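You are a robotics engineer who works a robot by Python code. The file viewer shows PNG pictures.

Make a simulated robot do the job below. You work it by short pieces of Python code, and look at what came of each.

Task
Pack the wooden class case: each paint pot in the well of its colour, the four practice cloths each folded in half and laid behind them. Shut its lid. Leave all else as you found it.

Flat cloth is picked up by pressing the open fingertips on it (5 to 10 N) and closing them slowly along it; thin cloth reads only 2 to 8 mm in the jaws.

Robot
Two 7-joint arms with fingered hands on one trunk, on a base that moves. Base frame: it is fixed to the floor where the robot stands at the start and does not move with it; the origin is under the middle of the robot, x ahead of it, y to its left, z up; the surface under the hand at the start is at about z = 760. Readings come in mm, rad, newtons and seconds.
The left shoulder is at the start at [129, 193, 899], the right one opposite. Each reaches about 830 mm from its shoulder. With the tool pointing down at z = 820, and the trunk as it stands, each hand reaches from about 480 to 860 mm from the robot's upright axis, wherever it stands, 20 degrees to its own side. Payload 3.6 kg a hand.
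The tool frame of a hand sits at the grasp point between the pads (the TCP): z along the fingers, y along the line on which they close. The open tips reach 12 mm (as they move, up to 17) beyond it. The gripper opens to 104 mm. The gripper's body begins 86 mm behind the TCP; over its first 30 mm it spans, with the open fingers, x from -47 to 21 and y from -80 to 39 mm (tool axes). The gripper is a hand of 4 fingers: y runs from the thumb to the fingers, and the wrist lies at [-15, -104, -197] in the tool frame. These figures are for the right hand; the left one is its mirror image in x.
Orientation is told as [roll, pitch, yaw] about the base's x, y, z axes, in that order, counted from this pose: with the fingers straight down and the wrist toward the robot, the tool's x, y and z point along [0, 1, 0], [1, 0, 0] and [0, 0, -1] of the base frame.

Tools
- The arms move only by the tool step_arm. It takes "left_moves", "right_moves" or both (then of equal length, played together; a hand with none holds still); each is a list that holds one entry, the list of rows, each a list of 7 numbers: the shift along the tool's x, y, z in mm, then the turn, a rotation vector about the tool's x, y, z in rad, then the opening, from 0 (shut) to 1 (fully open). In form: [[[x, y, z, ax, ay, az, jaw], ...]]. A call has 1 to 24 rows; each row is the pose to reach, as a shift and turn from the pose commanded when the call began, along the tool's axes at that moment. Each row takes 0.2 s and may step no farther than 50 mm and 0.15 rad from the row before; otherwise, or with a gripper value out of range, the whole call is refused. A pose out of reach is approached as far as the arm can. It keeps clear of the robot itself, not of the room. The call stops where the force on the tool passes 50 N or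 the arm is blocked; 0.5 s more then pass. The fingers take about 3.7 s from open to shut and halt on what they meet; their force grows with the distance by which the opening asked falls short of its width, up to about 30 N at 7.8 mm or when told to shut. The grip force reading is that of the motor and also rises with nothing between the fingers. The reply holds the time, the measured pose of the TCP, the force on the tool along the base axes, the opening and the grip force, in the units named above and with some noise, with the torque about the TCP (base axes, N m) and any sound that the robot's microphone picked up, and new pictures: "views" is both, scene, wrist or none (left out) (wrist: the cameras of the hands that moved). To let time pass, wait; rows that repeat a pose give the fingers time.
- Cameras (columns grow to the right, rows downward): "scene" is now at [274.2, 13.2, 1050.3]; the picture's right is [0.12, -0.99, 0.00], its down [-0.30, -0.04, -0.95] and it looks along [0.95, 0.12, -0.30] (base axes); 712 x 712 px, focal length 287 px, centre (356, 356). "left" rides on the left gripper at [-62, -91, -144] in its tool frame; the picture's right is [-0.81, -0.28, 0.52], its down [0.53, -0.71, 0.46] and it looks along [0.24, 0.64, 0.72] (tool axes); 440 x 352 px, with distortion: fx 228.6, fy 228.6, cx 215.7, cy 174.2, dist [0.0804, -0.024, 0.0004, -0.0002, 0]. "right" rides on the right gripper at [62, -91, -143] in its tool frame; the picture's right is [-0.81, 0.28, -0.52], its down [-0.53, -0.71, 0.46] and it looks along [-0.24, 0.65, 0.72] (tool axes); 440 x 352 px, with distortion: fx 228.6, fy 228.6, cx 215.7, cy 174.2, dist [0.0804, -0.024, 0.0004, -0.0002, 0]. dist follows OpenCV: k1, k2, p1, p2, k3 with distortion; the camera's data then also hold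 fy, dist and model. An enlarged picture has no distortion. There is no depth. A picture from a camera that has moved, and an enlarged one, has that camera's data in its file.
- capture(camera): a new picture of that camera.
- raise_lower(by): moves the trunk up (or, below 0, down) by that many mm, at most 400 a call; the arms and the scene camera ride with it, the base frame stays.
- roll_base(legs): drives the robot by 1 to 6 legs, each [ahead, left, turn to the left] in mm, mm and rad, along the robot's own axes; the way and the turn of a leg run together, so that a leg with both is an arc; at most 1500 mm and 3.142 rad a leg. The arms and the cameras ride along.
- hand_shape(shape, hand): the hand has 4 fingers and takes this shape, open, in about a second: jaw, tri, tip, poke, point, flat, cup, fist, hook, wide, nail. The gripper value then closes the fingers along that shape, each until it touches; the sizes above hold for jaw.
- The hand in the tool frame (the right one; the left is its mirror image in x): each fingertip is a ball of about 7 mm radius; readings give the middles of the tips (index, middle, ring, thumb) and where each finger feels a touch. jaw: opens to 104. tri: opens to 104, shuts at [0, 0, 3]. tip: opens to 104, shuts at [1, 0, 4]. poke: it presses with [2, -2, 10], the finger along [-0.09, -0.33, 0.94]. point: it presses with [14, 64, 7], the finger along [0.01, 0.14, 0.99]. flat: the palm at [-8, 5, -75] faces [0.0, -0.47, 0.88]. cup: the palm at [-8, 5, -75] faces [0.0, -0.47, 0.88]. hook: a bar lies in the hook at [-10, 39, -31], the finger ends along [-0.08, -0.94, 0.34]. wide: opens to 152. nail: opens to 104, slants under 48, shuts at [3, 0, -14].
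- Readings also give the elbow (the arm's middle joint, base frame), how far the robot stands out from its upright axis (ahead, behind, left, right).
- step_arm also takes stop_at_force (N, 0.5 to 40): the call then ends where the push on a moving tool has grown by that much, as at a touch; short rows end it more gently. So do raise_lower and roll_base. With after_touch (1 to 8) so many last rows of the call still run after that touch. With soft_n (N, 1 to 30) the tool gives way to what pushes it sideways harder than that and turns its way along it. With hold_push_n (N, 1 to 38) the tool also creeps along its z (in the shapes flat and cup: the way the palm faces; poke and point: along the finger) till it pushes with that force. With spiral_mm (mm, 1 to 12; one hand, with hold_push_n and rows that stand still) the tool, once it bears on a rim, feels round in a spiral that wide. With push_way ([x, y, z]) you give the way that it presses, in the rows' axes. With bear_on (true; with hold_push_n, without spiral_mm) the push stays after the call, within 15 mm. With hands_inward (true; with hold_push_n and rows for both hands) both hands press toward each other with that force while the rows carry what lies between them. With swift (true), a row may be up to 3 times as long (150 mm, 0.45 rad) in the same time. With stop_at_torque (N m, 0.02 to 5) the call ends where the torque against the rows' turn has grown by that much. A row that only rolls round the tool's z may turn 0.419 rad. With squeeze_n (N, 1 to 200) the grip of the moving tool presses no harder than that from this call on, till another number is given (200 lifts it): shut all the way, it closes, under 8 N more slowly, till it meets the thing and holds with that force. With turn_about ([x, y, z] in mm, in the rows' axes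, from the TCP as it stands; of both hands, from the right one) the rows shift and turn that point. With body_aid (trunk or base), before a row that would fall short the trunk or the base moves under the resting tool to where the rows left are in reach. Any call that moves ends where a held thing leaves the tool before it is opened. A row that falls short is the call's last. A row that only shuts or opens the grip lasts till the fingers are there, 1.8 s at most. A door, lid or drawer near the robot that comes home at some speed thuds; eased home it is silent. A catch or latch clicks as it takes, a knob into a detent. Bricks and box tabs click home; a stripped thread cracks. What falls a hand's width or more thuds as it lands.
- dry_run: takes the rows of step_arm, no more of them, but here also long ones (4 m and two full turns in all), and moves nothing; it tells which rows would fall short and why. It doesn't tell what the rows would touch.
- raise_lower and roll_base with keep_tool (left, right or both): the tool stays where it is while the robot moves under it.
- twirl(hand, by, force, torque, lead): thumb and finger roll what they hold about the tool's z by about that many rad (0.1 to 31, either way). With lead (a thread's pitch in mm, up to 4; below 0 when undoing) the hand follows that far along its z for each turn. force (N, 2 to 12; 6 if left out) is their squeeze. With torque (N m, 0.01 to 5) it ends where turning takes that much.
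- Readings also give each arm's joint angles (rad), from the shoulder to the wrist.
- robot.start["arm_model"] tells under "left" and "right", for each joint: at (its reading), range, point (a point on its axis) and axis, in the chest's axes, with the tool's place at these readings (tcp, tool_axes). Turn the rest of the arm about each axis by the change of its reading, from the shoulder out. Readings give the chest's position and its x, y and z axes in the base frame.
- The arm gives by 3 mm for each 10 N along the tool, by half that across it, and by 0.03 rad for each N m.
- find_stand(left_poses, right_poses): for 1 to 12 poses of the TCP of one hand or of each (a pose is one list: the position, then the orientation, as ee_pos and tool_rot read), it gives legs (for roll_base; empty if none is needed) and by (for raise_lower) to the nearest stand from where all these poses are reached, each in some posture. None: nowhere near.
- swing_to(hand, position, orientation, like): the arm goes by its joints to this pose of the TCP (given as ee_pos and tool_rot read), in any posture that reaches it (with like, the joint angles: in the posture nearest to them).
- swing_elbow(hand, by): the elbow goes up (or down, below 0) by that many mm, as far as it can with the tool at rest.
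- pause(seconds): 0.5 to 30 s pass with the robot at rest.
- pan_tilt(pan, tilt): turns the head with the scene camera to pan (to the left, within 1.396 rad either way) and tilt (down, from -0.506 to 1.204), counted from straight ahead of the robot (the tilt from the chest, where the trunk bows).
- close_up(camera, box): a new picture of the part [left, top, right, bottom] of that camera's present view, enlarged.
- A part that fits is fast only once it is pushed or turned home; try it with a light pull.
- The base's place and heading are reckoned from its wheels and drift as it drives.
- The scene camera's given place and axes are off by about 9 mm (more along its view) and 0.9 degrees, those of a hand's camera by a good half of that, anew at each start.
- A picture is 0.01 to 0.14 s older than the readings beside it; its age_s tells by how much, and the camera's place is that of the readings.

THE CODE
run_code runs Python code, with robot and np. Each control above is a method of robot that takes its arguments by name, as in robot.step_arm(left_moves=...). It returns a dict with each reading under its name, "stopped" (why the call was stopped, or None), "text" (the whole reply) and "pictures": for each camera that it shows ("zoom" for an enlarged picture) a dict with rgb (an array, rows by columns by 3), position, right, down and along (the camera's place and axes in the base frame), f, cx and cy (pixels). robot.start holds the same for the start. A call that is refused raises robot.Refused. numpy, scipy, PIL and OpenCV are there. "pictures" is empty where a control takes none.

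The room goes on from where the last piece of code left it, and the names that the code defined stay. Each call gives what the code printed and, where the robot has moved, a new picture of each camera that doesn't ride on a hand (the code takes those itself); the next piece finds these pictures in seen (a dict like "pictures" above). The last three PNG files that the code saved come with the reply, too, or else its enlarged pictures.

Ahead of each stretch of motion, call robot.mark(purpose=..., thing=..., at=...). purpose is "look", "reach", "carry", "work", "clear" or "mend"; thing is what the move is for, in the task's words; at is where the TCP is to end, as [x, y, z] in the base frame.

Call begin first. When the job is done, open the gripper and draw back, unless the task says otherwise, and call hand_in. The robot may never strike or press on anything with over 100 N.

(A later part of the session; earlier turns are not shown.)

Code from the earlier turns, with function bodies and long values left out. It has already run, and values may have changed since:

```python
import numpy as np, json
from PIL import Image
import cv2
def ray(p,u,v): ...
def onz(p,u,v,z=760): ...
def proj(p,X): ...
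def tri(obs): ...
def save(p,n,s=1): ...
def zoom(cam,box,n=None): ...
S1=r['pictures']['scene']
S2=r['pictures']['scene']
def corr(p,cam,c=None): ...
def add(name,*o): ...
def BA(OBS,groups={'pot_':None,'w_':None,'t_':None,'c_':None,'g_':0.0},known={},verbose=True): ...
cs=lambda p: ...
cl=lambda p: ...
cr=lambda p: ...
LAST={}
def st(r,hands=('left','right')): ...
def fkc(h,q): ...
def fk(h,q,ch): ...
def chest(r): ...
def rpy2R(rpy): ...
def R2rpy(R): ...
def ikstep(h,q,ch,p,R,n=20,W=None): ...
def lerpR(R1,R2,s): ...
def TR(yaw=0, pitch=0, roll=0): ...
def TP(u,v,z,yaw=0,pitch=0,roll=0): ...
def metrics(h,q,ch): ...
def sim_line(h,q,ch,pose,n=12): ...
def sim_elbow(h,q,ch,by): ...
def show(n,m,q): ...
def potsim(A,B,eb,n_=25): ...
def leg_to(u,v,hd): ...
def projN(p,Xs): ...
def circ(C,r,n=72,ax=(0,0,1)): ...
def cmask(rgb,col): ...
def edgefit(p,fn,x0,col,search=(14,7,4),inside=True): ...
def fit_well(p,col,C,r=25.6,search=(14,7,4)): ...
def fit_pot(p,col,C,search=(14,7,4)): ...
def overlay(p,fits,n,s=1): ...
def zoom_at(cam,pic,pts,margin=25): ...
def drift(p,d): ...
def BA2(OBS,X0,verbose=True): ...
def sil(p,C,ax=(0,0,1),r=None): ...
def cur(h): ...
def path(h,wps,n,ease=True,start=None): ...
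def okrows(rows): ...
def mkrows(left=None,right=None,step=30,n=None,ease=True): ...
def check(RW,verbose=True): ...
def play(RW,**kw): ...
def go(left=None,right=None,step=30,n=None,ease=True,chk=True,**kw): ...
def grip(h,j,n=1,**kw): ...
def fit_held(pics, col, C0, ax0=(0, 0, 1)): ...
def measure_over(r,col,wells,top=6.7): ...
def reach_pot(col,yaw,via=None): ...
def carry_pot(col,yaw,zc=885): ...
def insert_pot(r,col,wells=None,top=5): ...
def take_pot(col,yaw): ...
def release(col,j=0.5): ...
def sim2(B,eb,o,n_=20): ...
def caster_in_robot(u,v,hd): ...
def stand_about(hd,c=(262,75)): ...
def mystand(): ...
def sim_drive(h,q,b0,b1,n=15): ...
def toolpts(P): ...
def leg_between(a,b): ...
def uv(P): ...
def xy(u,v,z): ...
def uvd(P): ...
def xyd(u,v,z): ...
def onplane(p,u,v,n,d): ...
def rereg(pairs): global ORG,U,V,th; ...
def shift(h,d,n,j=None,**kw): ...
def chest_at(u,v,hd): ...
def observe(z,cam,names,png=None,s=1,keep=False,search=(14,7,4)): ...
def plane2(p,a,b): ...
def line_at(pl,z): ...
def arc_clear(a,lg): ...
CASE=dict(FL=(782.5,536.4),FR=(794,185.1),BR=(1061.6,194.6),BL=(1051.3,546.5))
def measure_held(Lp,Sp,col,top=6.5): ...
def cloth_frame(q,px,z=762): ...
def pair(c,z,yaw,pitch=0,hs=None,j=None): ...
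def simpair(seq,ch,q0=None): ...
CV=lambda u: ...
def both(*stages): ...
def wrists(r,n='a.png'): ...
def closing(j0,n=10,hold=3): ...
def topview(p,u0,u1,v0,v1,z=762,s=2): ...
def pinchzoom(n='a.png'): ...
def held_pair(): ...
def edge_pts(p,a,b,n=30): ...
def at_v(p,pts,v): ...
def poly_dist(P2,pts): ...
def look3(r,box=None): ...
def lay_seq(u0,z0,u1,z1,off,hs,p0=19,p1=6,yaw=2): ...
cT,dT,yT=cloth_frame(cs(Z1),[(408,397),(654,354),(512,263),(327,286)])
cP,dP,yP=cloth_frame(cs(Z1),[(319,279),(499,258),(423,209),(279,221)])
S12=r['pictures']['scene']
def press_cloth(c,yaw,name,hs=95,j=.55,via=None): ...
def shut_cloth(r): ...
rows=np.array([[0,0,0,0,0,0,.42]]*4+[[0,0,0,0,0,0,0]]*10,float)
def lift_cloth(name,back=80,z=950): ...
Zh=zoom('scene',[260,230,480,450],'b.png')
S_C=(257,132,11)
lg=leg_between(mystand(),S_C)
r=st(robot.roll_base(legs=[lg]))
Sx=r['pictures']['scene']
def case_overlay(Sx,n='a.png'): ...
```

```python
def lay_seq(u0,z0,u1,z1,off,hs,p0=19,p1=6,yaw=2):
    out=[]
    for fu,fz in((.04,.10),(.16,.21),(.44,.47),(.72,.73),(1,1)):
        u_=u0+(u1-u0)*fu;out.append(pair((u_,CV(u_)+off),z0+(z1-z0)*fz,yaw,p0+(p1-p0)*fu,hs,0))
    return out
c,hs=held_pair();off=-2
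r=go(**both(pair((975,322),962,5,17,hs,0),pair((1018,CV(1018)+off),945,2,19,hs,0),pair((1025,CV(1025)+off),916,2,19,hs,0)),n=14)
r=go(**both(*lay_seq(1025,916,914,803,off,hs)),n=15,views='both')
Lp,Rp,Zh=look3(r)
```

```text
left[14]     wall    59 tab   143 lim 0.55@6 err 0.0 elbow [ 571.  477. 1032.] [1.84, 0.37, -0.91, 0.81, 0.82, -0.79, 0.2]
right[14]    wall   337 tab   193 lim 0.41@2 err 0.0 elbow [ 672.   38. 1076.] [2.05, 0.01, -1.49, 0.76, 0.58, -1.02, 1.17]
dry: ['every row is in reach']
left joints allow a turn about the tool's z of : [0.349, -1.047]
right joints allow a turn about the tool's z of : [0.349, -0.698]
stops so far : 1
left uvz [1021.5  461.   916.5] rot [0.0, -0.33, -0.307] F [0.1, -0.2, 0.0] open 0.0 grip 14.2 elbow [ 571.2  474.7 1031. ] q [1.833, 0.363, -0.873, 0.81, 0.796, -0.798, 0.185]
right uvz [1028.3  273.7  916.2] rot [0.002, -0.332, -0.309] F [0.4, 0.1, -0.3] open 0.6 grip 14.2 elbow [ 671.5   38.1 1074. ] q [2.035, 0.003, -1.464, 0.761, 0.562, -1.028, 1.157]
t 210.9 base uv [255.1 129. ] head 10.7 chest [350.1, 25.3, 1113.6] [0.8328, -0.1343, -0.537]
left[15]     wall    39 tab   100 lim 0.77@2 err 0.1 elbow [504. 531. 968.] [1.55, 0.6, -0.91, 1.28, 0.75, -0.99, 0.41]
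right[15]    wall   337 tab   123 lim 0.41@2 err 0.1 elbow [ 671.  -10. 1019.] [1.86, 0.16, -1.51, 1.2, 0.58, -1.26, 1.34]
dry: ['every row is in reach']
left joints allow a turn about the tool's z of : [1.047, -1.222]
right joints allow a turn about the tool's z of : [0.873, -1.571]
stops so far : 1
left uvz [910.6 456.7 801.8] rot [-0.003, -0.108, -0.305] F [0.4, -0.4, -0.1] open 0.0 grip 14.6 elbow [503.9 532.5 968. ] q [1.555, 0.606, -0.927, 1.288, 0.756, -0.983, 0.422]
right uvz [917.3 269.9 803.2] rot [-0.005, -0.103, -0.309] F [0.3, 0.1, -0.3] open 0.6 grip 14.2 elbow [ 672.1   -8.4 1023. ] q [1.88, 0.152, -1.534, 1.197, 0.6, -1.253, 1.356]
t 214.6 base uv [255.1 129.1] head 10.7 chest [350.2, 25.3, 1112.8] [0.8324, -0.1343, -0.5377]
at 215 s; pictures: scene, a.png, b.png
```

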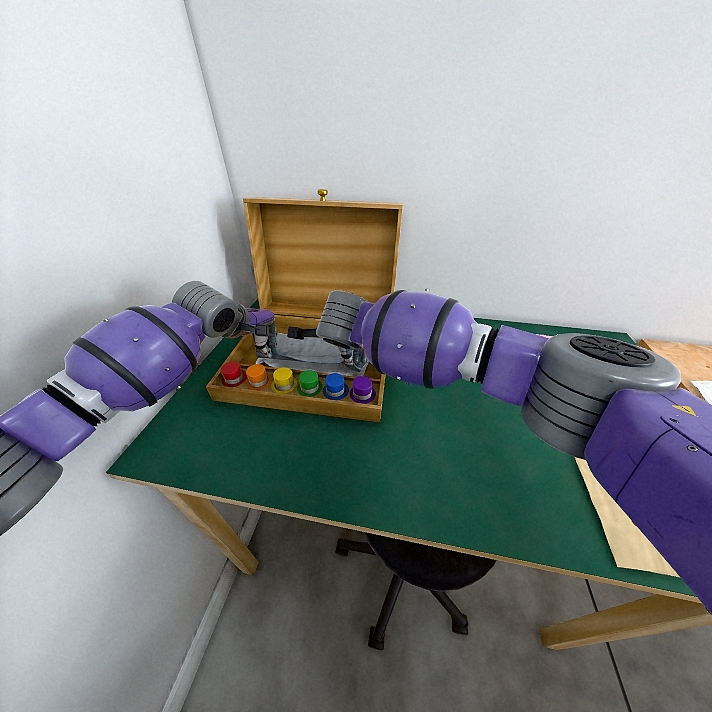

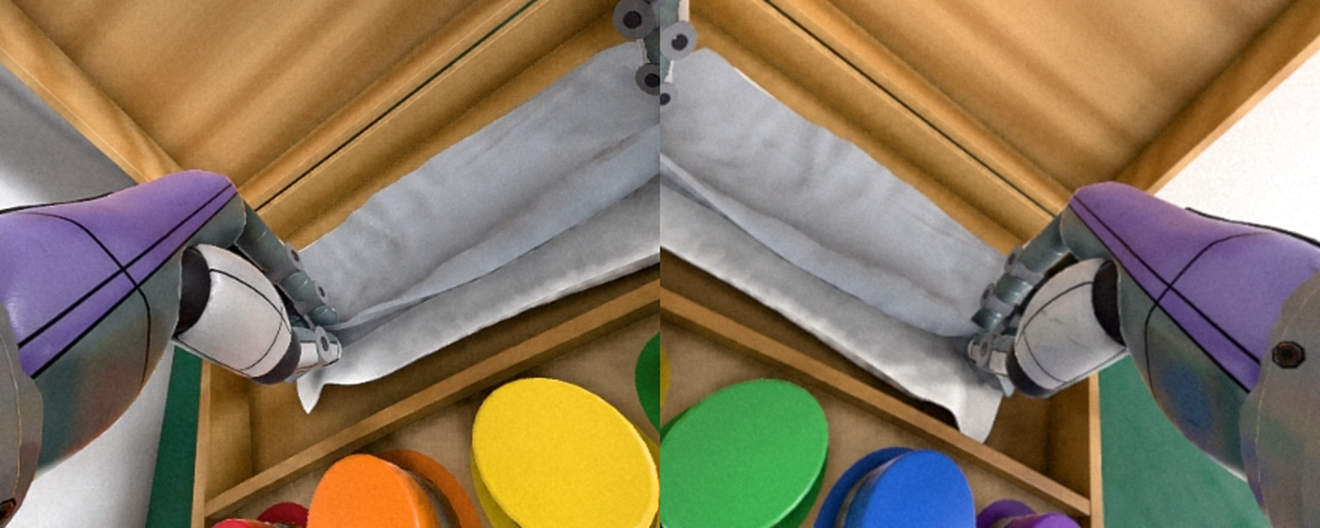

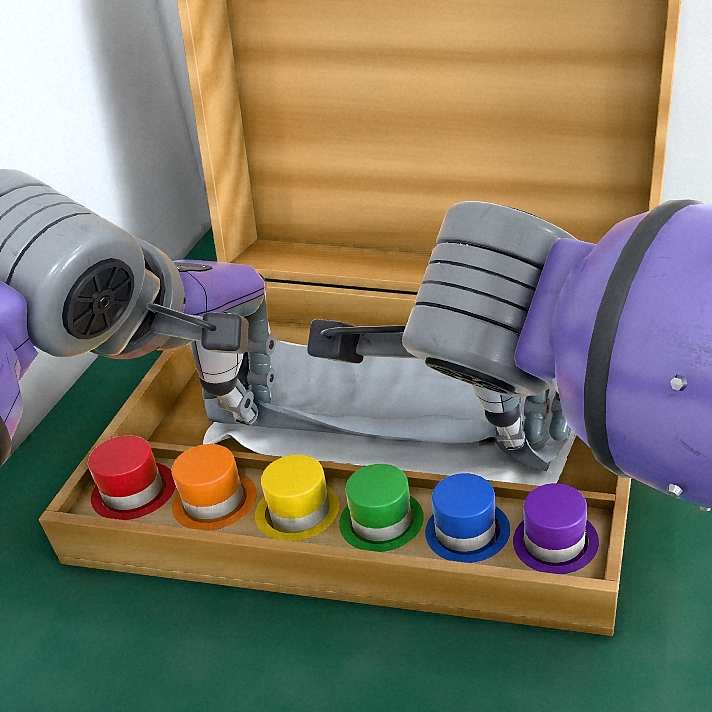

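```python
def let_go(name,pull=10,to=(900,250)):
    c,hs_=held_pair()
    robot.mark(purpose='clear',thing=name+' practice cloth',at=pair(to,905,0,6,110)['left'][0].tolist())
    RW={}
    for h in('left','right'):
        R=cur(h)[1];f=lambda du,dz,j:[*(xyd(du,0,dz)@R),0,0,0,j]
        RW[h]=np.array([f(-pull*.5,-1,0),f(-pull,-2,0),f(-pull-1,-2,.26),f(-pull-2,-1,.26),f(-pull-3,0,.26),f(-pull-3,3,.26)])
    play(RW);c,hs_=held_pair()
    r=go(**both(pair(c+[0,0,0],838,2,6,hs_,.3),pair(c+[-4,-25,0],885,1,6,hs_+6,.4),pair(to,905,0,6,110,.45)),step=20,views='both')
    Lp,Rp,Zh=look3(r);zl=zoom('left',[170,120,430,328])
    Image.fromarray(np.hstack([topview(cs(Zh),850,1070,200,540,776,2),topview(cl(zl),850,1070,200,540,776,2)])).save('c.png');return r
r=let_go('grey')
```

```text
left joints allow a turn about the tool's z of : [1.047, -1.222]
right joints allow a turn about the tool's z of : [0.873, -1.745]
stops so far : 1
left uvz [897.9 457.  805.9] rot [-0.003, -0.108, -0.305] F [0.2, -0.6, -0.2] open 28.6 grip 0.0 elbow [493.3 541.5 967. ] q [1.532, 0.646, -0.916, 1.367, 0.749, -1.007, 0.452]
right uvz [904.2 269.8 806.2] rot [-0.005, -0.103, -0.309] F [0.5, 0.2, -0.1] open 28.2 grip 0.0 elbow [ 672.6  -15.7 1022. ] q [1.876, 0.175, -1.531, 1.271, 0.588, -1.299, 1.384]
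t 216.2 base uv [255.1 129.1] head 10.7 chest [350.2, 25.3, 1112.8] [0.8323, -0.1343, -0.5377]
left[10]     wall    23 tab   109 lim 0.70@6 err 0.0 elbow [ 537.  513. 1000.] [1.71, 0.52, -0.94, 1.52, 0.73, -1.31, 0.6]
right[10]    wall   339 tab   136 lim 0.54@6 err 0.0 elbow [ 667. -142. 1068.] [2.0, 0.59, -1.42, 1.71, 0.74, -1.44, 1.3]
dry: ['every row is in reach']
left joints allow a turn about the tool's z of : [1.396, -1.745]
right joints allow a turn about the tool's z of : [1.92, -2.269]
stops so far : 1
left uvz [900.3 359.7 904.1] rot [0.007, -0.103, -0.34] F [0.4, -0.3, -0.3] open 47.0 grip 0.0 elbow [ 538.8  512.  1000.9] q [1.714, 0.511, -0.946, 1.513, 0.723, -1.309, 0.604]
right uvz [900.  139.3 904.5] rot [0.007, -0.103, -0.333] F [0.3, 0.0, 0.1] open 46.4 grip 0.0 elbow [ 665.7 -145.5 1067. ] q [1.991, 0.597, -1.412, 1.71, 0.747, -1.433, 1.292]
t 218.9 base uv [255.1 129. ] head 10.7 chest [350.3, 25.3, 1112.9] [0.8324, -0.1343, -0.5377]
at 219 s; pictures: scene, a.png, b.png, c.png
```

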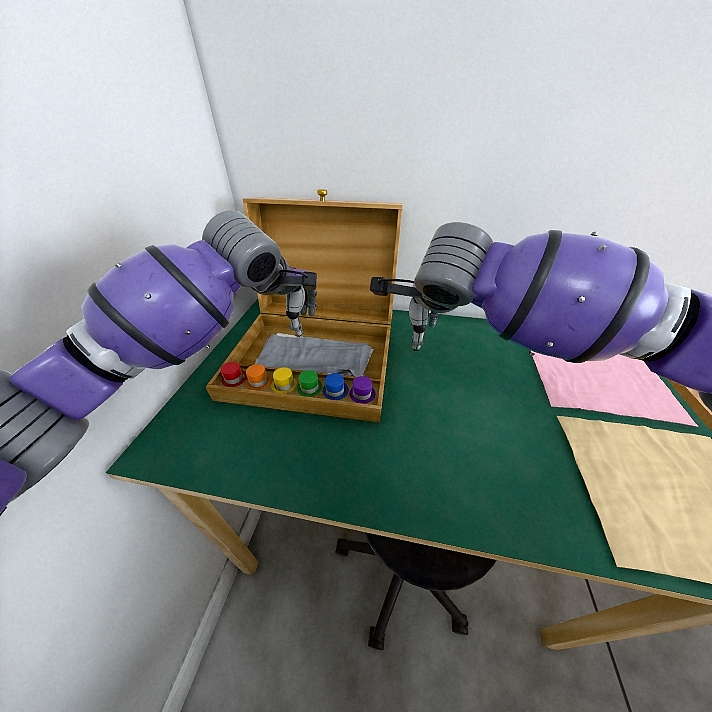

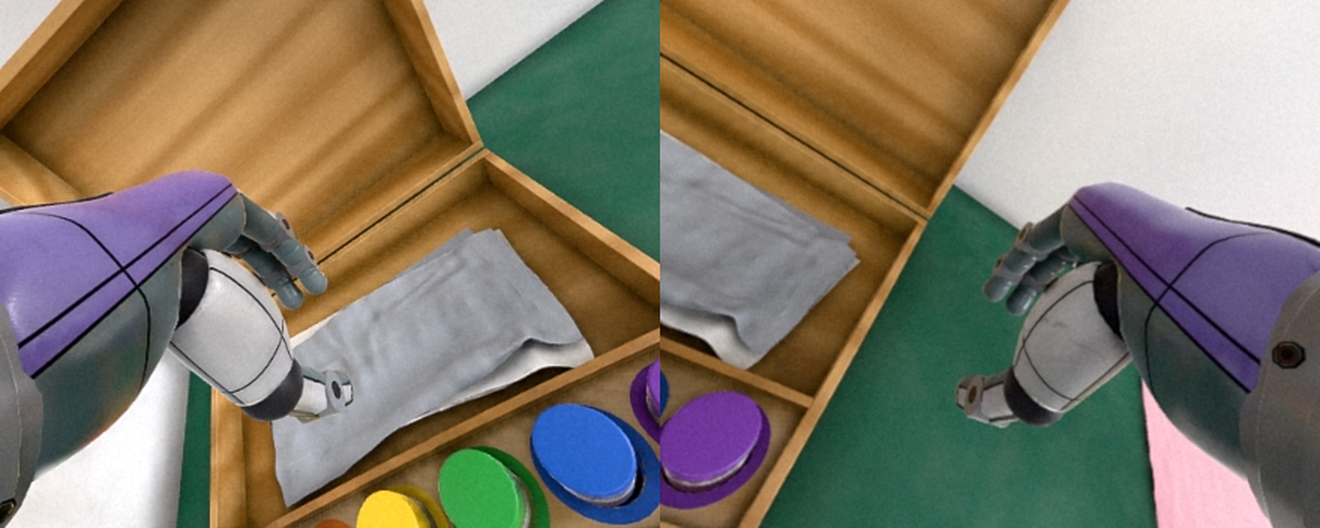

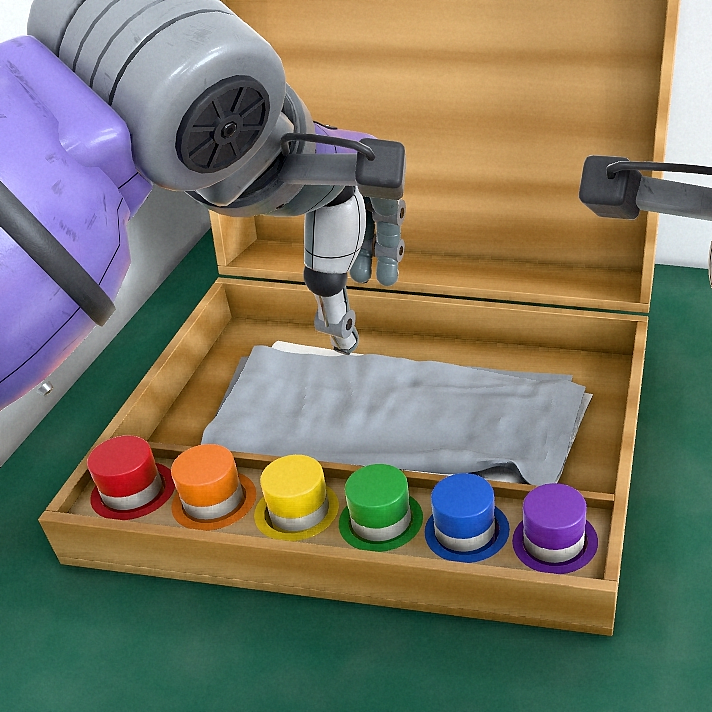

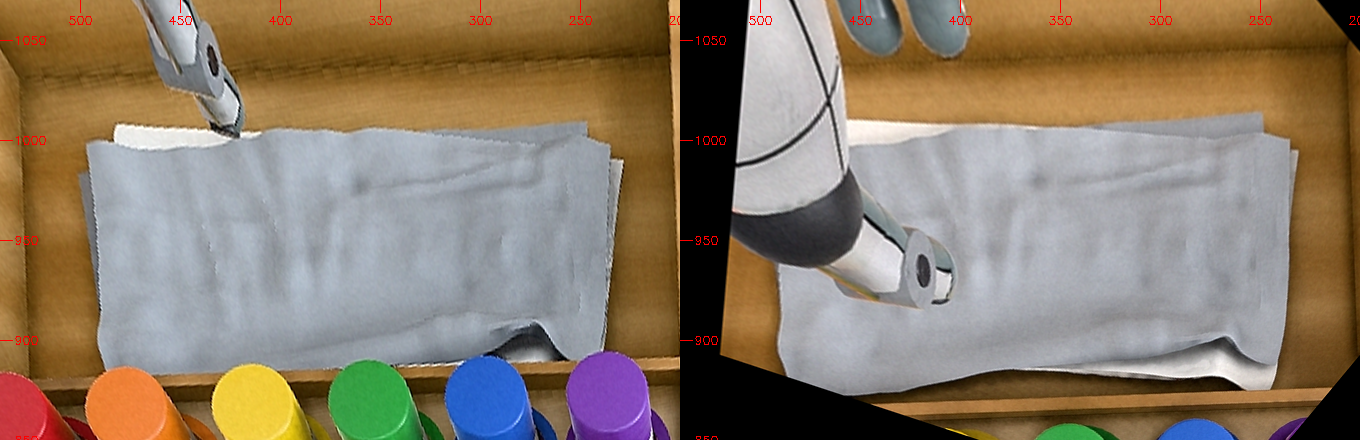

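```python
robot.mark(purpose='look',thing='bench and lamp beside the practice cloths',at=cur('left')[0].tolist())
r=robot.pan_tilt(pan=-1.0,tilt=0.55);S13=r['pictures']['scene'];st(r,())
print('lamp base from S12',uv(onz(cs(S12),695,465,760)),'bench edge',uv(onz(cs(S12),712,585,750)),uv(onz(cs(S12),525,318,750)))
Image.fromarray(S1['rgb'][200:560,400:712]).resize((624,720),Image.LANCZOS).save('a.png')
```

```text
stops so far : 1
t 220.5 base uv [255.1 129.1] head 10.7 chest [350.2, 25.3, 1112.9] [0.8324, -0.1343, -0.5376]
lamp base from S12 [ 726.8 -554.8  760. ] bench edge [ 564.  -444.4  750. ] [1188.6 -465.8  750. ]
at 221 s; pictures: scene, a.png
```

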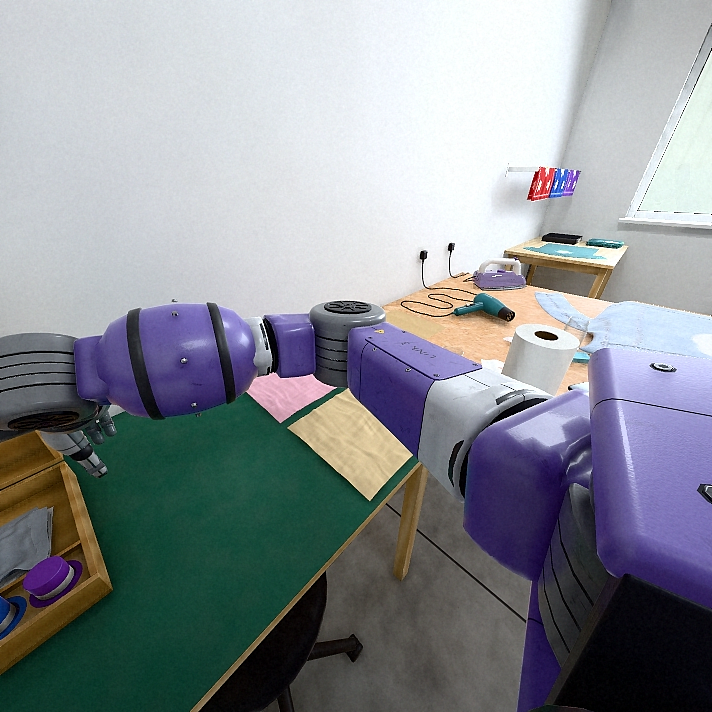

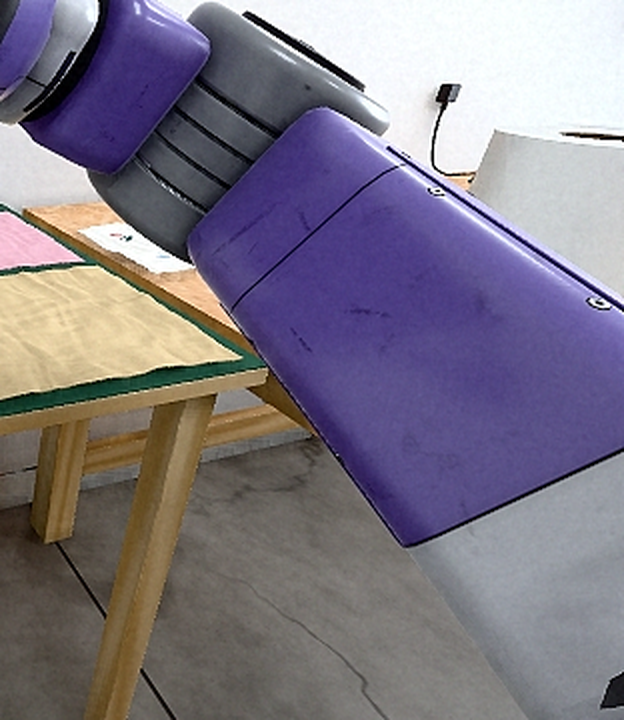

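```python
P,e=tri([(cs(S13),546,336),(cs(S1),699,267)]);print('roll top',uv(P),e)
print('roll edges',uv(onz(cs(S13),516,329,P[2])),uv(onz(cs(S13),578,344,P[2])))
ims=[]
for S_ in (S13,S2,S1):
    im=S_['rgb'].copy()
    for u_ in (600,500,400,300,200,100):
        Ps=np.array([xy(u_,-475,z) for z in (0,750)])
        if np.all((Ps-S_['position'])@S_['along']>30):
            a=np.round(projN(cs(S_),Ps)).astype(int);cv2.line(im,tuple(a[0]),tuple(a[1]),(255,0,0),1);cv2.putText(im,str(u_),tuple(a[0]),0,.5,(255,255,0),1)
    ims.append(im)
for n,im in zip('abc',ims):Image.fromarray(im).save(n+'.png')
```

```text
roll top [ 512.9 -549.9  977.3] [2.1, 2.1]
roll edges [ 567.5 -537.4  977.3] [ 461.2 -551.5  977.3]
at 221 s; pictures: a.png, b.png, c.png
```

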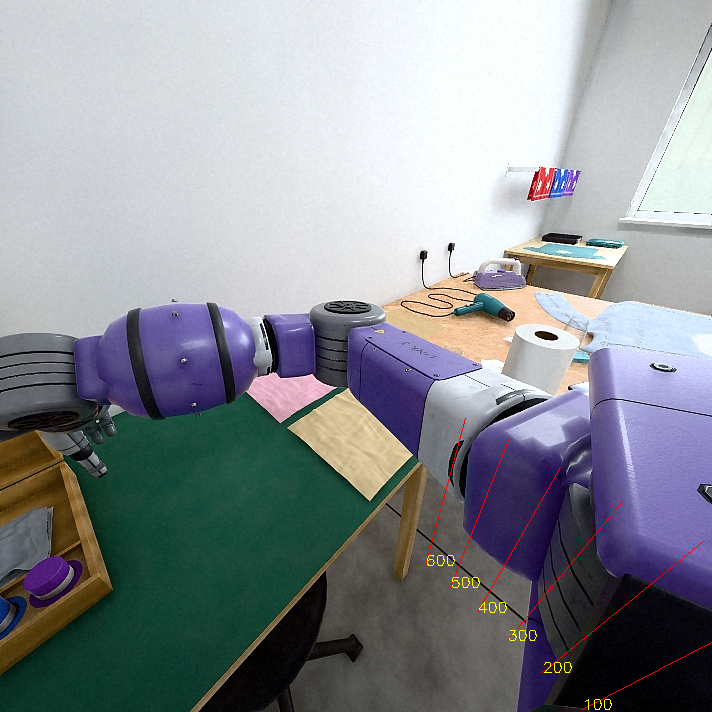

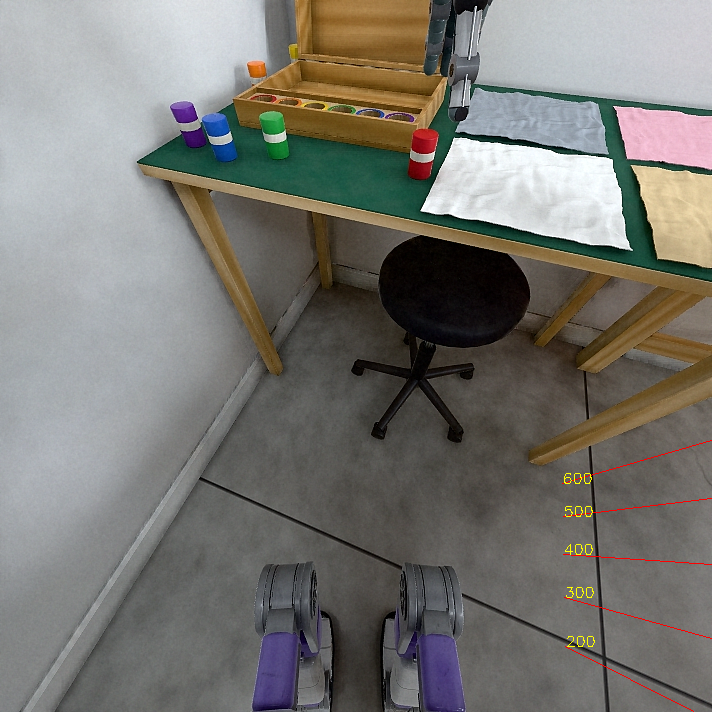

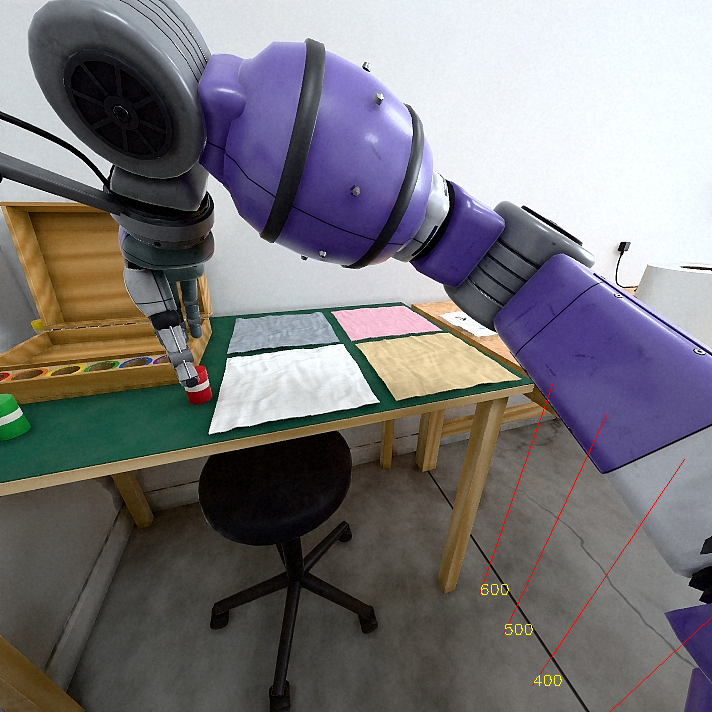

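```python
ROLL=np.array([513,-550,977.])
_metrics=metrics
def metrics(h,q,ch):
    w,tb,m,j,E_=_metrics(h,q,ch)
    if h=='right':
        p,R,P,A=fk(h,q,ch);S_,W_=uv(P[1]),uv(P[5])
        pts=[(S_*(1-t)+E_*t,58) for t in(0,.25,.5,.75)]+[(E_,60)]+[(E_*(1-t)+W_*t,r_) for t,r_ in((.2,50),(.4,58),(.55,64),(.75,55),(1,45))]
        w=min(np.hypot(max(0,np.linalg.norm(c[:2]-ROLL[:2])-57),max(0,c[2]-ROLL[2]))-r_ for c,r_ in pts)
    return w,tb,m,j,E_
for stand,c in [((175,10,-15),cT),((190,20,-18),cT),((285,-182,-4),cP)]:
    print('==',stand,caster_in_robot(*stand));ch=chest_at(*stand)
    print([uv(fk(h,LAST[h+'_joint angles'],ch)[0]) for h in('left','right')],round(metrics('right',np.array(LAST['right_joint angles']),ch)[0]))
    b=0 if c is cT else 85
    Q=simpair([('above',pair(c,830,0,0,95)),('pinch',pair(c,772,0,0,95)),('lift',pair(c-[b*.3,0,0],900,0,8,93)),('lift',pair(c-[b,0,0],965,0,13,93))],ch)
```

```text
== (175, 10, -15) [312.  199.5]
[array([856.2, -59. , 904. ]), array([ 760.8, -258.1,  903.2])] 76
left
above        wall   341 tab    84 lim 0.30@6 err 0.0 elbow [573.  97. 962.] [1.63, 0.07, -1.12, 1.43, 0.35, -1.71, 1.28]
pinch        wall   402 tab    65 lim 0.30@6 err 0.0 elbow [561. 100. 939.] [1.56, 0.07, -1.17, 1.36, 0.29, -1.59, 1.32]
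lift         wall   402 tab    66 lim 0.18@6 err 0.0 elbow [584.  94. 987.] [1.72, 0.07, -1.12, 1.55, 0.3, -1.83, 1.29]
lift         wall   402 tab   109 lim 0.09@6 err 0.0 elbow [ 593.   87. 1018.] [1.83, 0.05, -1.1, 1.6, 0.29, -1.92, 1.27]
right
above        wall    25 tab   165 lim 0.60@6 err 0.0 elbow [ 358. -465. 1050.] [1.89, 0.87, -1.42, 1.47, 1.16, -0.91, 0.43]
pinch        wall     7 tab   109 lim 1.04@4 err 0.0 elbow [ 361. -458. 1026.] [1.79, 0.83, -1.45, 1.4, 1.1, -0.79, 0.45]
lift         wall     8 tab   115 lim 0.88@4 err 0.0 elbow [ 336. -480. 1069.] [1.95, 0.96, -1.37, 1.63, 1.11, -0.91, 0.51]
lift         wall    54 tab   216 lim 0.82@4 err 0.0 elbow [ 326. -486. 1087.] [2.03, 1.0, -1.32, 1.7, 1.13, -0.95, 0.52]
== (190, 20, -18) [289.9 201.5]
[array([866.6, -84.6, 904. ]), array([ 760.9, -278.4,  903.2])] 78
left
above        wall   352 tab    76 lim 0.24@6 err 0.0 elbow [594. 100. 956.] [1.61, 0.11, -1.11, 1.51, 0.34, -1.77, 1.33]
pinch        wall   399 tab    55 lim 0.24@6 err 0.0 elbow [581. 105. 933.] [1.53, 0.11, -1.17, 1.44, 0.28, -1.65, 1.36]
lift         wall   399 tab    56 lim 0.12@6 err 0.0 elbow [605.  93. 983.] [1.71, 0.1, -1.12, 1.62, 0.29, -1.89, 1.33]
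lift         wall   399 tab   104 lim 0.03@6 err 0.0 elbow [ 614.   85. 1015.] [1.81, 0.08, -1.09, 1.66, 0.29, -1.98, 1.3]
right
above        wall    27 tab   165 lim 0.60@6 err 0.0 elbow [ 357. -459. 1049.] [1.89, 0.83, -1.43, 1.47, 1.17, -0.91, 0.41]
pinch        wall    10 tab   109 lim 1.04@4 err 0.0 elbow [ 360. -452. 1025.] [1.8, 0.8, -1.46, 1.4, 1.11, -0.79, 0.41]
lift         wall    10 tab   115 lim 0.88@4 err 0.0 elbow [ 334. -474. 1068.] [1.95, 0.93, -1.37, 1.63, 1.12, -0.91, 0.48]
lift         wall    55 tab   216 lim 0.82@4 err 0.0 elbow [ 324. -479. 1087.] [2.03, 0.97, -1.32, 1.69, 1.15, -0.94, 0.5]
== (285, -182, -4) [221.2 320.2]
[array([ 966.8, -119.8,  904. ]), array([ 911.1, -333.4,  903.2])] 39
left
above        wall   457 tab   117 lim 0.51@2 err 0.1 elbow [ 678.   -9. 1007.] [1.78, 0.11, -1.03, 0.88, 0.55, -1.21, 0.76]
pinch        wall   573 tab    98 lim 0.47@2 err 0.0 elbow [670. -20. 987.] [1.72, 0.07, -1.06, 0.77, 0.51, -1.07, 0.77]
lift         wall   538 tab   101 lim 0.49@2 err 0.1 elbow [ 678.   32. 1008.] [1.78, 0.24, -1.03, 1.29, 0.46, -1.39, 0.91]
lift         wall   510 tab   128 lim 0.37@6 err 0.0 elbow [ 676.   60. 1015.] [1.8, 0.33, -1.01, 1.67, 0.44, -1.63, 1.02]
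right
above        wall    31 tab   156 lim 0.60@6 err 0.0 elbow [ 640. -493. 1045.] [1.93, 0.39, -1.4, 0.91, 1.05, -0.95, 0.54]
pinch        wall    25 tab   109 lim 0.75@2 err 0.0 elbow [ 639. -478. 1019.] [1.85, 0.34, -1.41, 0.8, 1.02, -0.84, 0.52]
lift         wall    21 tab   115 lim 0.77@2 err 0.1 elbow [ 615. -548. 1066.] [1.99, 0.59, -1.39, 1.33, 0.9, -1.03, 0.79]
lift         wall    40 tab   187 lim 0.78@4 err 0.0 elbow [ 581. -595. 1086.] [2.05, 0.78, -1.34, 1.73, 0.85, -1.18, 0.95]
at 221 s; pictures: none, as the robot has not moved
```

```python
S_T=(162,35,-17)
robot.mark(purpose='reach',thing='tan practice cloth',at=pair(cT,772,0,0,95)['left'][0].tolist())
r=st(robot.swing_elbow(hand='right',by=55),('right',))
lg=leg_between(mystand(),S_T);print(lg,arc_clear(mystand(),lg))
Q=simpair([('above',pair(cT,830,0,0,95)),('pinch',pair(cT,772,0,0,95))],chest_at(*S_T))
r=st(robot.roll_base(legs=[lg]))
r=robot.pan_tilt(pan=0.0,tilt=0.72);S14=r['pictures']['scene'];st(r,())
Lp=robot.capture(camera='left')['pictures']['left'];Rp=robot.capture(camera='right')['pictures']['right']
Zt=zoom_at('scene',S14,[xy(620,-150,762),xy(620,-420,762),xy(870,-420,762),xy(870,-150,762)],20)
Image.fromarray(np.hstack([topview(cs(Zt),580,910,-450,-120,762,2),topview(cl(Lp),580,910,-450,-120,762,2)])).save('a.png')
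```

```text
stops so far : 1
right uvz [900.9 139.6 904.1] rot [0.005, -0.105, -0.34] F [0.2, -0.1, -0.3] open 46.4 grip 0.1 elbow [ 668.2 -143.5 1120. ] q [2.222, 0.592, -1.721, 1.705, 0.878, -1.292, 1.44]
t 221.6 base uv [255.1 129. ] head 10.7 chest [350.3, 25.2, 1112.3] [0.8321, -0.1342, -0.5382]
[-88.67401374027689, -99.92946686457539, -0.48285292679838687] [[288.0, -10.0], [304.0, 38.0], [316.0, 88.0], [323.0, 139.0], [324.0, 190.0]]
left
above        wall   331 tab    94 lim 0.34@6 err 0.0 elbow [563.  97. 970.] [1.66, 0.03, -1.11, 1.31, 0.34, -1.67, 1.27]
pinch        wall   382 tab    76 lim 0.35@6 err 0.0 elbow [551.  98. 947.] [1.59, 0.03, -1.16, 1.24, 0.29, -1.55, 1.31]
right
above        wall    46 tab   167 lim 0.75@6 err 0.0 elbow [ 358. -434. 1085.] [2.09, 0.78, -1.74, 1.31, 1.38, -0.74, 0.34]
pinch        wall    25 tab   109 lim 0.80@3 err 0.0 elbow [ 365. -425. 1059.] [1.99, 0.74, -1.76, 1.23, 1.35, -0.63, 0.34]
stops so far : 1
left uvz [840.2 -49.2 904.3] rot [0.007, -0.103, -0.813] F [0.1, -0.7, -0.2] open 47.0 grip 0.1 elbow [ 587.1  251.1 1000. ] q [1.716, 0.513, -0.946, 1.513, 0.724, -1.309, 0.602]
right uvz [ 740.2 -245.5  904.1] rot [0.005, -0.105, -0.812] F [0.2, -0.2, 0.0] open 46.6 grip 0.0 elbow [ 405.4 -392.1 1120. ] q [2.22, 0.593, -1.719, 1.707, 0.876, -1.292, 1.44]
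t 223.7 base uv [160.4  38. ] head -16.6 chest [218.8, -57.2, 1112.4] [0.6806, -0.4974, -0.538]
stops so far : 1
t 225.4 base uv [160.2  37.8] head -16.6 chest [218.9, -57.2, 1112.3] [0.6803, -0.4976, -0.5381]
at 225 s; pictures: scene, a.png
```

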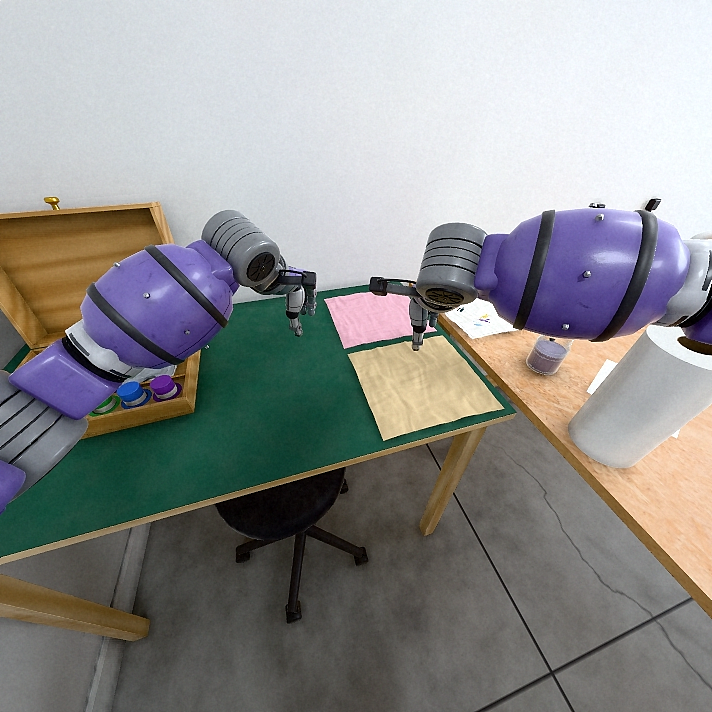

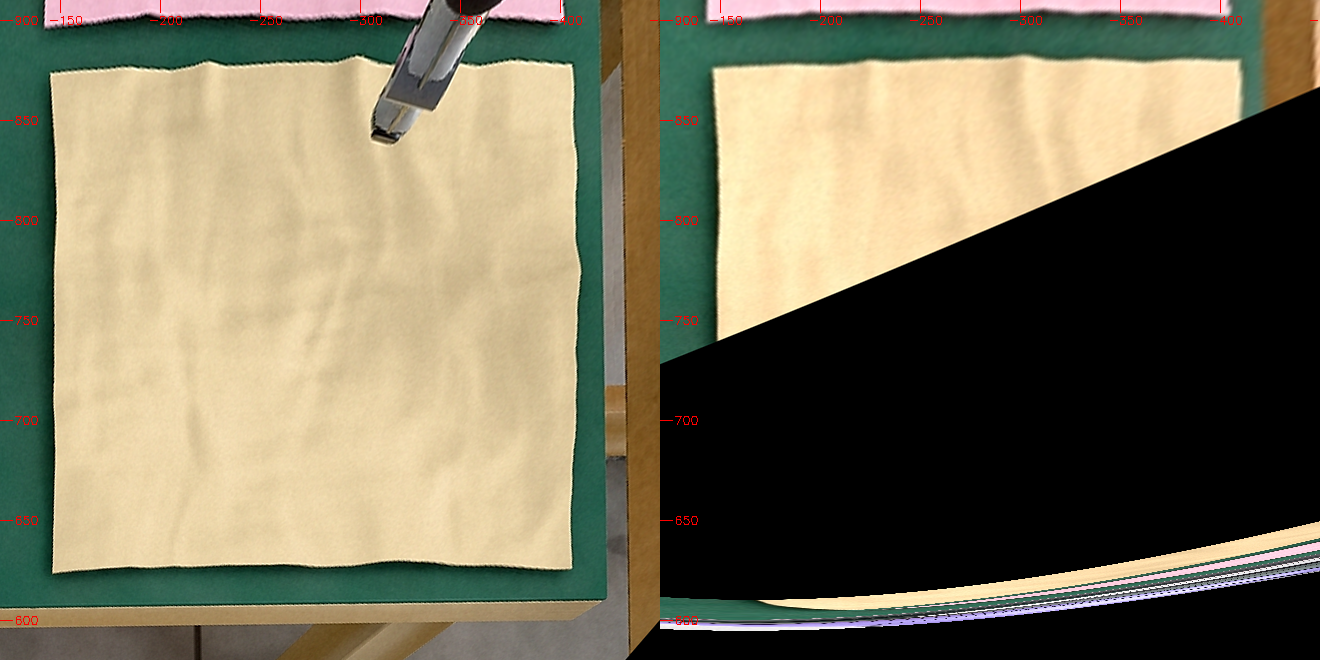

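```python
print('roll base',uv(onz(cs(S14),569,428,750)),uv(onz(cs(S14),622,468,750)),'bench edge',uv(onz(cs(S14),712,600,750)))
def pinch_cloth(c,yaw,name,hs=95,j=.52,via=None):
    fin=pair(c,779,yaw,0.2,hs,j);fin['right']=pair(c,779,yaw,-0.2,hs,j)['right']
    robot.mark(purpose='reach',thing=name+' practice cloth',at=(fin['left'][0]-[0,0,7]).tolist())
    go(**both(*(via or []),pair(np.array(c[:2])-[5,0],822,yaw,1,hs,j),fin),step=20)
    robot.mark(purpose='work',thing=name+' practice cloth (pinch)',at=(fin['left'][0]-[0,0,7]).tolist())
    rows=np.array([[0,0,0,0,0,0,j]]*5+[[0,0,0,0,0,0,0]]*10,float)
    r=play({'left':rows,'right':rows},hold_push_n=4.5,squeeze_n=6,views='both');print(r['left_fingertips'],r['right_fingertips']);pinchzoom('a.png')
    z=zoom_at('scene',r['pictures']['scene'],[xy(c[0]+a,c[1]+b,762) for a in(-130,130) for b in(-130,130)],20);save(z,'b.png')
    Image.fromarray(np.hstack([topview(cs(z),c[0]-150,c[0]+150,c[1]-150,c[1]+150,762,1.4)]+[topview(corr(r['pictures'][h],h),c[0]-150,c[0]+150,c[1]-150,c[1]+150,762,1.4) for h in('left','right')])).save('c.png')
    return r
r=pinch_cloth((750,-277.5),0.5,'tan')
```

```text
roll base [ 557.4 -504.9  750. ] [ 466.5 -526.7  750. ] bench edge [ 300.2 -470.3  750. ]
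left[12]     wall   331 tab    80 lim 0.32@6 err 0.0 elbow [554. 106. 952.] [1.6, 0.03, -1.16, 1.24, 0.3, -1.55, 1.3]
right[12]    wall    35 tab   117 lim 0.75@1 err 0.0 elbow [ 372. -418. 1061.] [2.0, 0.72, -1.76, 1.21, 1.37, -0.65, 0.33]
dry: ['every row is in reach']
left joints allow a turn about the tool's z of : [1.92, -0.698]
right joints allow a turn about the tool's z of : [1.396, -0.698]
stops so far : 1
left uvz [ 749.4 -182.4  779.3] rot [-0.002, -0.009, -0.33] F [0.1, -0.5, -0.1] open 53.2 grip 0.0 elbow [552.1 104.9 948. ] q [1.59, 0.03, -1.141, 1.244, 0.281, -1.555, 1.295]
right uvz [ 750.5 -372.3  779. ] rot [0.002, 0.005, -0.333] F [0.2, -0.3, 0.3] open 52.8 grip 0.0 elbow [ 371.1 -418.1 1058. ] q [1.983, 0.724, -1.726, 1.213, 1.356, -0.665, 0.318]
t 228.2 base uv [160.2  37.8] head -16.6 chest [218.9, -57.2, 1112.0] [0.6801, -0.4976, -0.5384]
left_mean force : [1.16, -1.07, 3.94]
right_mean force : [0.99, -0.12, 3.87]
left joints allow a turn about the tool's z of : [1.92, -0.698]
right joints allow a turn about the tool's z of : [1.396, -0.698]
stops so far : 1
left uvz [ 749.7 -183.3  773.3] rot [-0.005, -0.005, -0.332] F [1.4, -2.0, 4.2] open 0.0 grip 5.8 elbow [549.3 103.9 946. ] q [1.581, 0.024, -1.14, 1.227, 0.274, -1.536, 1.293]
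right uvz [ 751.4 -371.9  771.3] rot [0.002, -0.002, -0.332] F [1.8, 0.0, 4.7] open 10.8 grip 6.1 elbow [ 371.7 -416.9 1053. ] q [1.963, 0.716, -1.721, 1.197, 1.347, -0.648, 0.314]
t 235.7 base uv [160.2  37.8] head -16.6 chest [218.6, -56.8, 1112.0] [0.6803, -0.4977, -0.538]
[[-6.0, 6.9, 5.3], [11.1, 3.4, 4.2], [28.1, -1.7, -0.4], [0.1, -2.8, 3.3]] [[5.7, 16.7, 4.3], [-11.0, 7.4, 3.1], [-27.6, 9.6, -0.7], [1.0, -3.0, 0.9]]
at 236 s; pictures: scene, a.png, b.png, c.png
```

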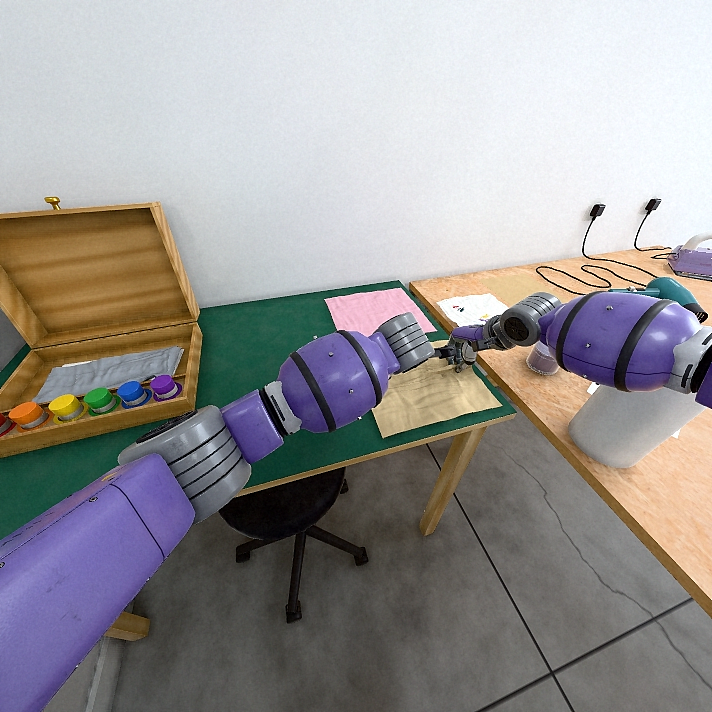

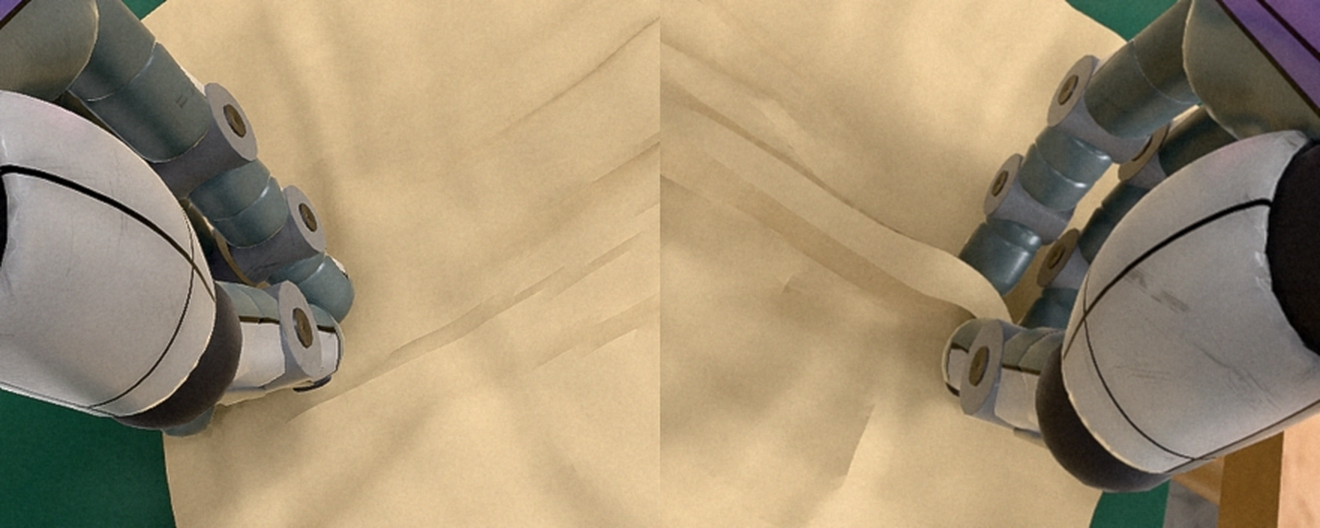

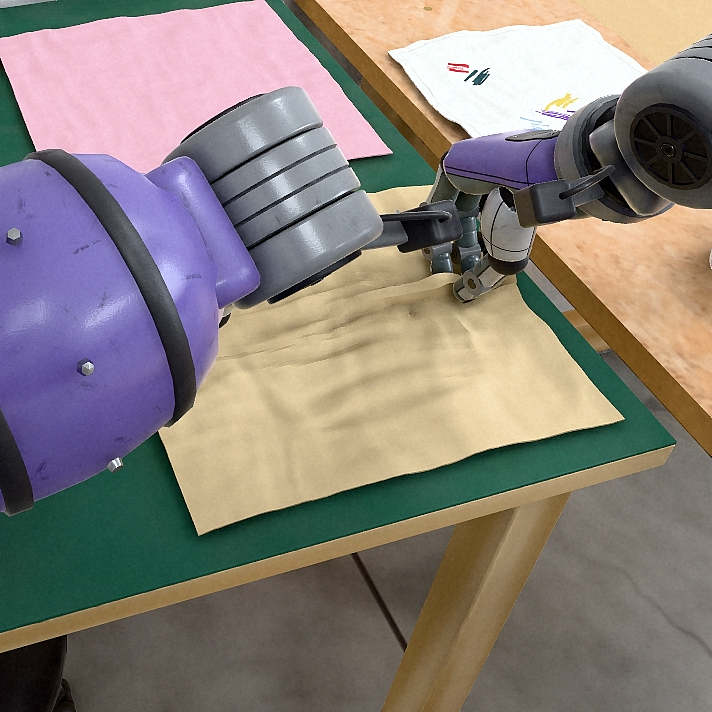

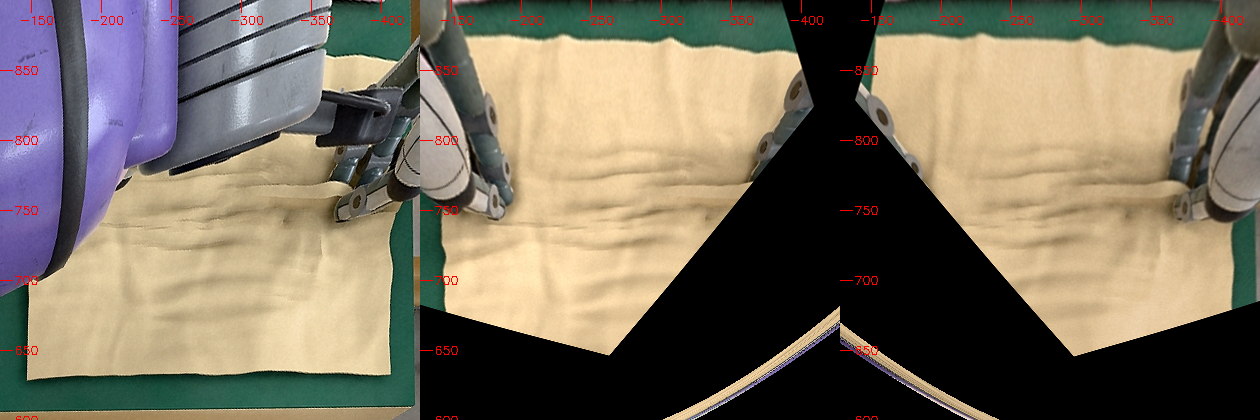

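```python
def repinch(h,u,v,yaw,name,j=.52,push=7,sq=7.5,pitch=0.2):
    robot.mark(purpose='mend',thing=name+' practice cloth',at=xy(u,v,772).tolist())
    a=uv(cur(h)[0])
    go(**{h:[(*TP(a[0],a[1],780,yaw,pitch),.08),(*TP(u,v,781,yaw,pitch),j),(*TP(u,v,778,yaw,pitch),j)]},n=8,ease=False,chk=False)
    r=play({h:np.array([[0,0,0,0,0,0,j]]*5+[[0,0,0,0,0,0,0]]*10,float)},hold_push_n=push,squeeze_n=sq,views='both')
    print(r['left_fingertips'],r['right_fingertips']);pinchzoom('a.png');return r
def cloth_tops(c):
    S_=robot.capture(camera='scene')['pictures']['scene']
    z=zoom_at('scene',S_,[xy(c[0]+a,c[1]+b,762) for a in(-130,130) for b in(-130,130)],20)
    Image.fromarray(np.hstack([topview(cs(z),c[0]-150,c[0]+150,c[1]-150,c[1]+150,762,1.4)]+[topview(corr(robot.capture(camera=h)['pictures'][h],h),c[0]-150,c[0]+150,c[1]-150,c[1]+150,762,1.4) for h in('left','right')])).save('c.png')
r=repinch('left',751,-183,0.5,'tan');cloth_tops((750,-277.5))
```

```text
left joints allow a turn about the tool's z of : [1.92, -0.698]
stops so far : 1
left uvz [ 750.2 -181.4  774.5] rot [0.007, -0.004, -0.332] F [-0.1, -0.4, -0.3] open 52.4 grip 0.1 elbow [550.6 103.3 947.1] q [1.585, 0.024, -1.138, 1.225, 0.274, -1.546, 1.285]
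t 237.8 base uv [160.2  37.8] head -16.6 chest [218.8, -56.8, 1112.0] [0.6802, -0.4977, -0.5382]
left_mean force : [1.98, -0.98, 6.5]
right_mean force : [1.77, -0.16, 4.58]
left joints allow a turn about the tool's z of : [1.92, -0.698]
stops so far : 1
left uvz [ 753.1 -182.7  772.1] rot [0.002, -0.016, -0.33] F [4.4, -3.0, 7.5] open 7.8 grip 7.3 elbow [548.7 102.6 946. ] q [1.581, 0.019, -1.14, 1.211, 0.26, -1.531, 1.288]
t 242.9 base uv [160.2  37.8] head -16.6 chest [218.7, -56.7, 1112.0] [0.6802, -0.4978, -0.538]
[[-6.3, 10.8, 2.8], [11.9, 0.2, 2.7], [28.0, 1.8, 1.1], [-1.0, -9.2, 1.7]] [[5.7, 16.7, 4.3], [-11.0, 7.4, 3.1], [-27.6, 9.6, -0.7], [1.0, -3.0, 0.9]]
at 243 s; pictures: scene, a.png, c.png
```

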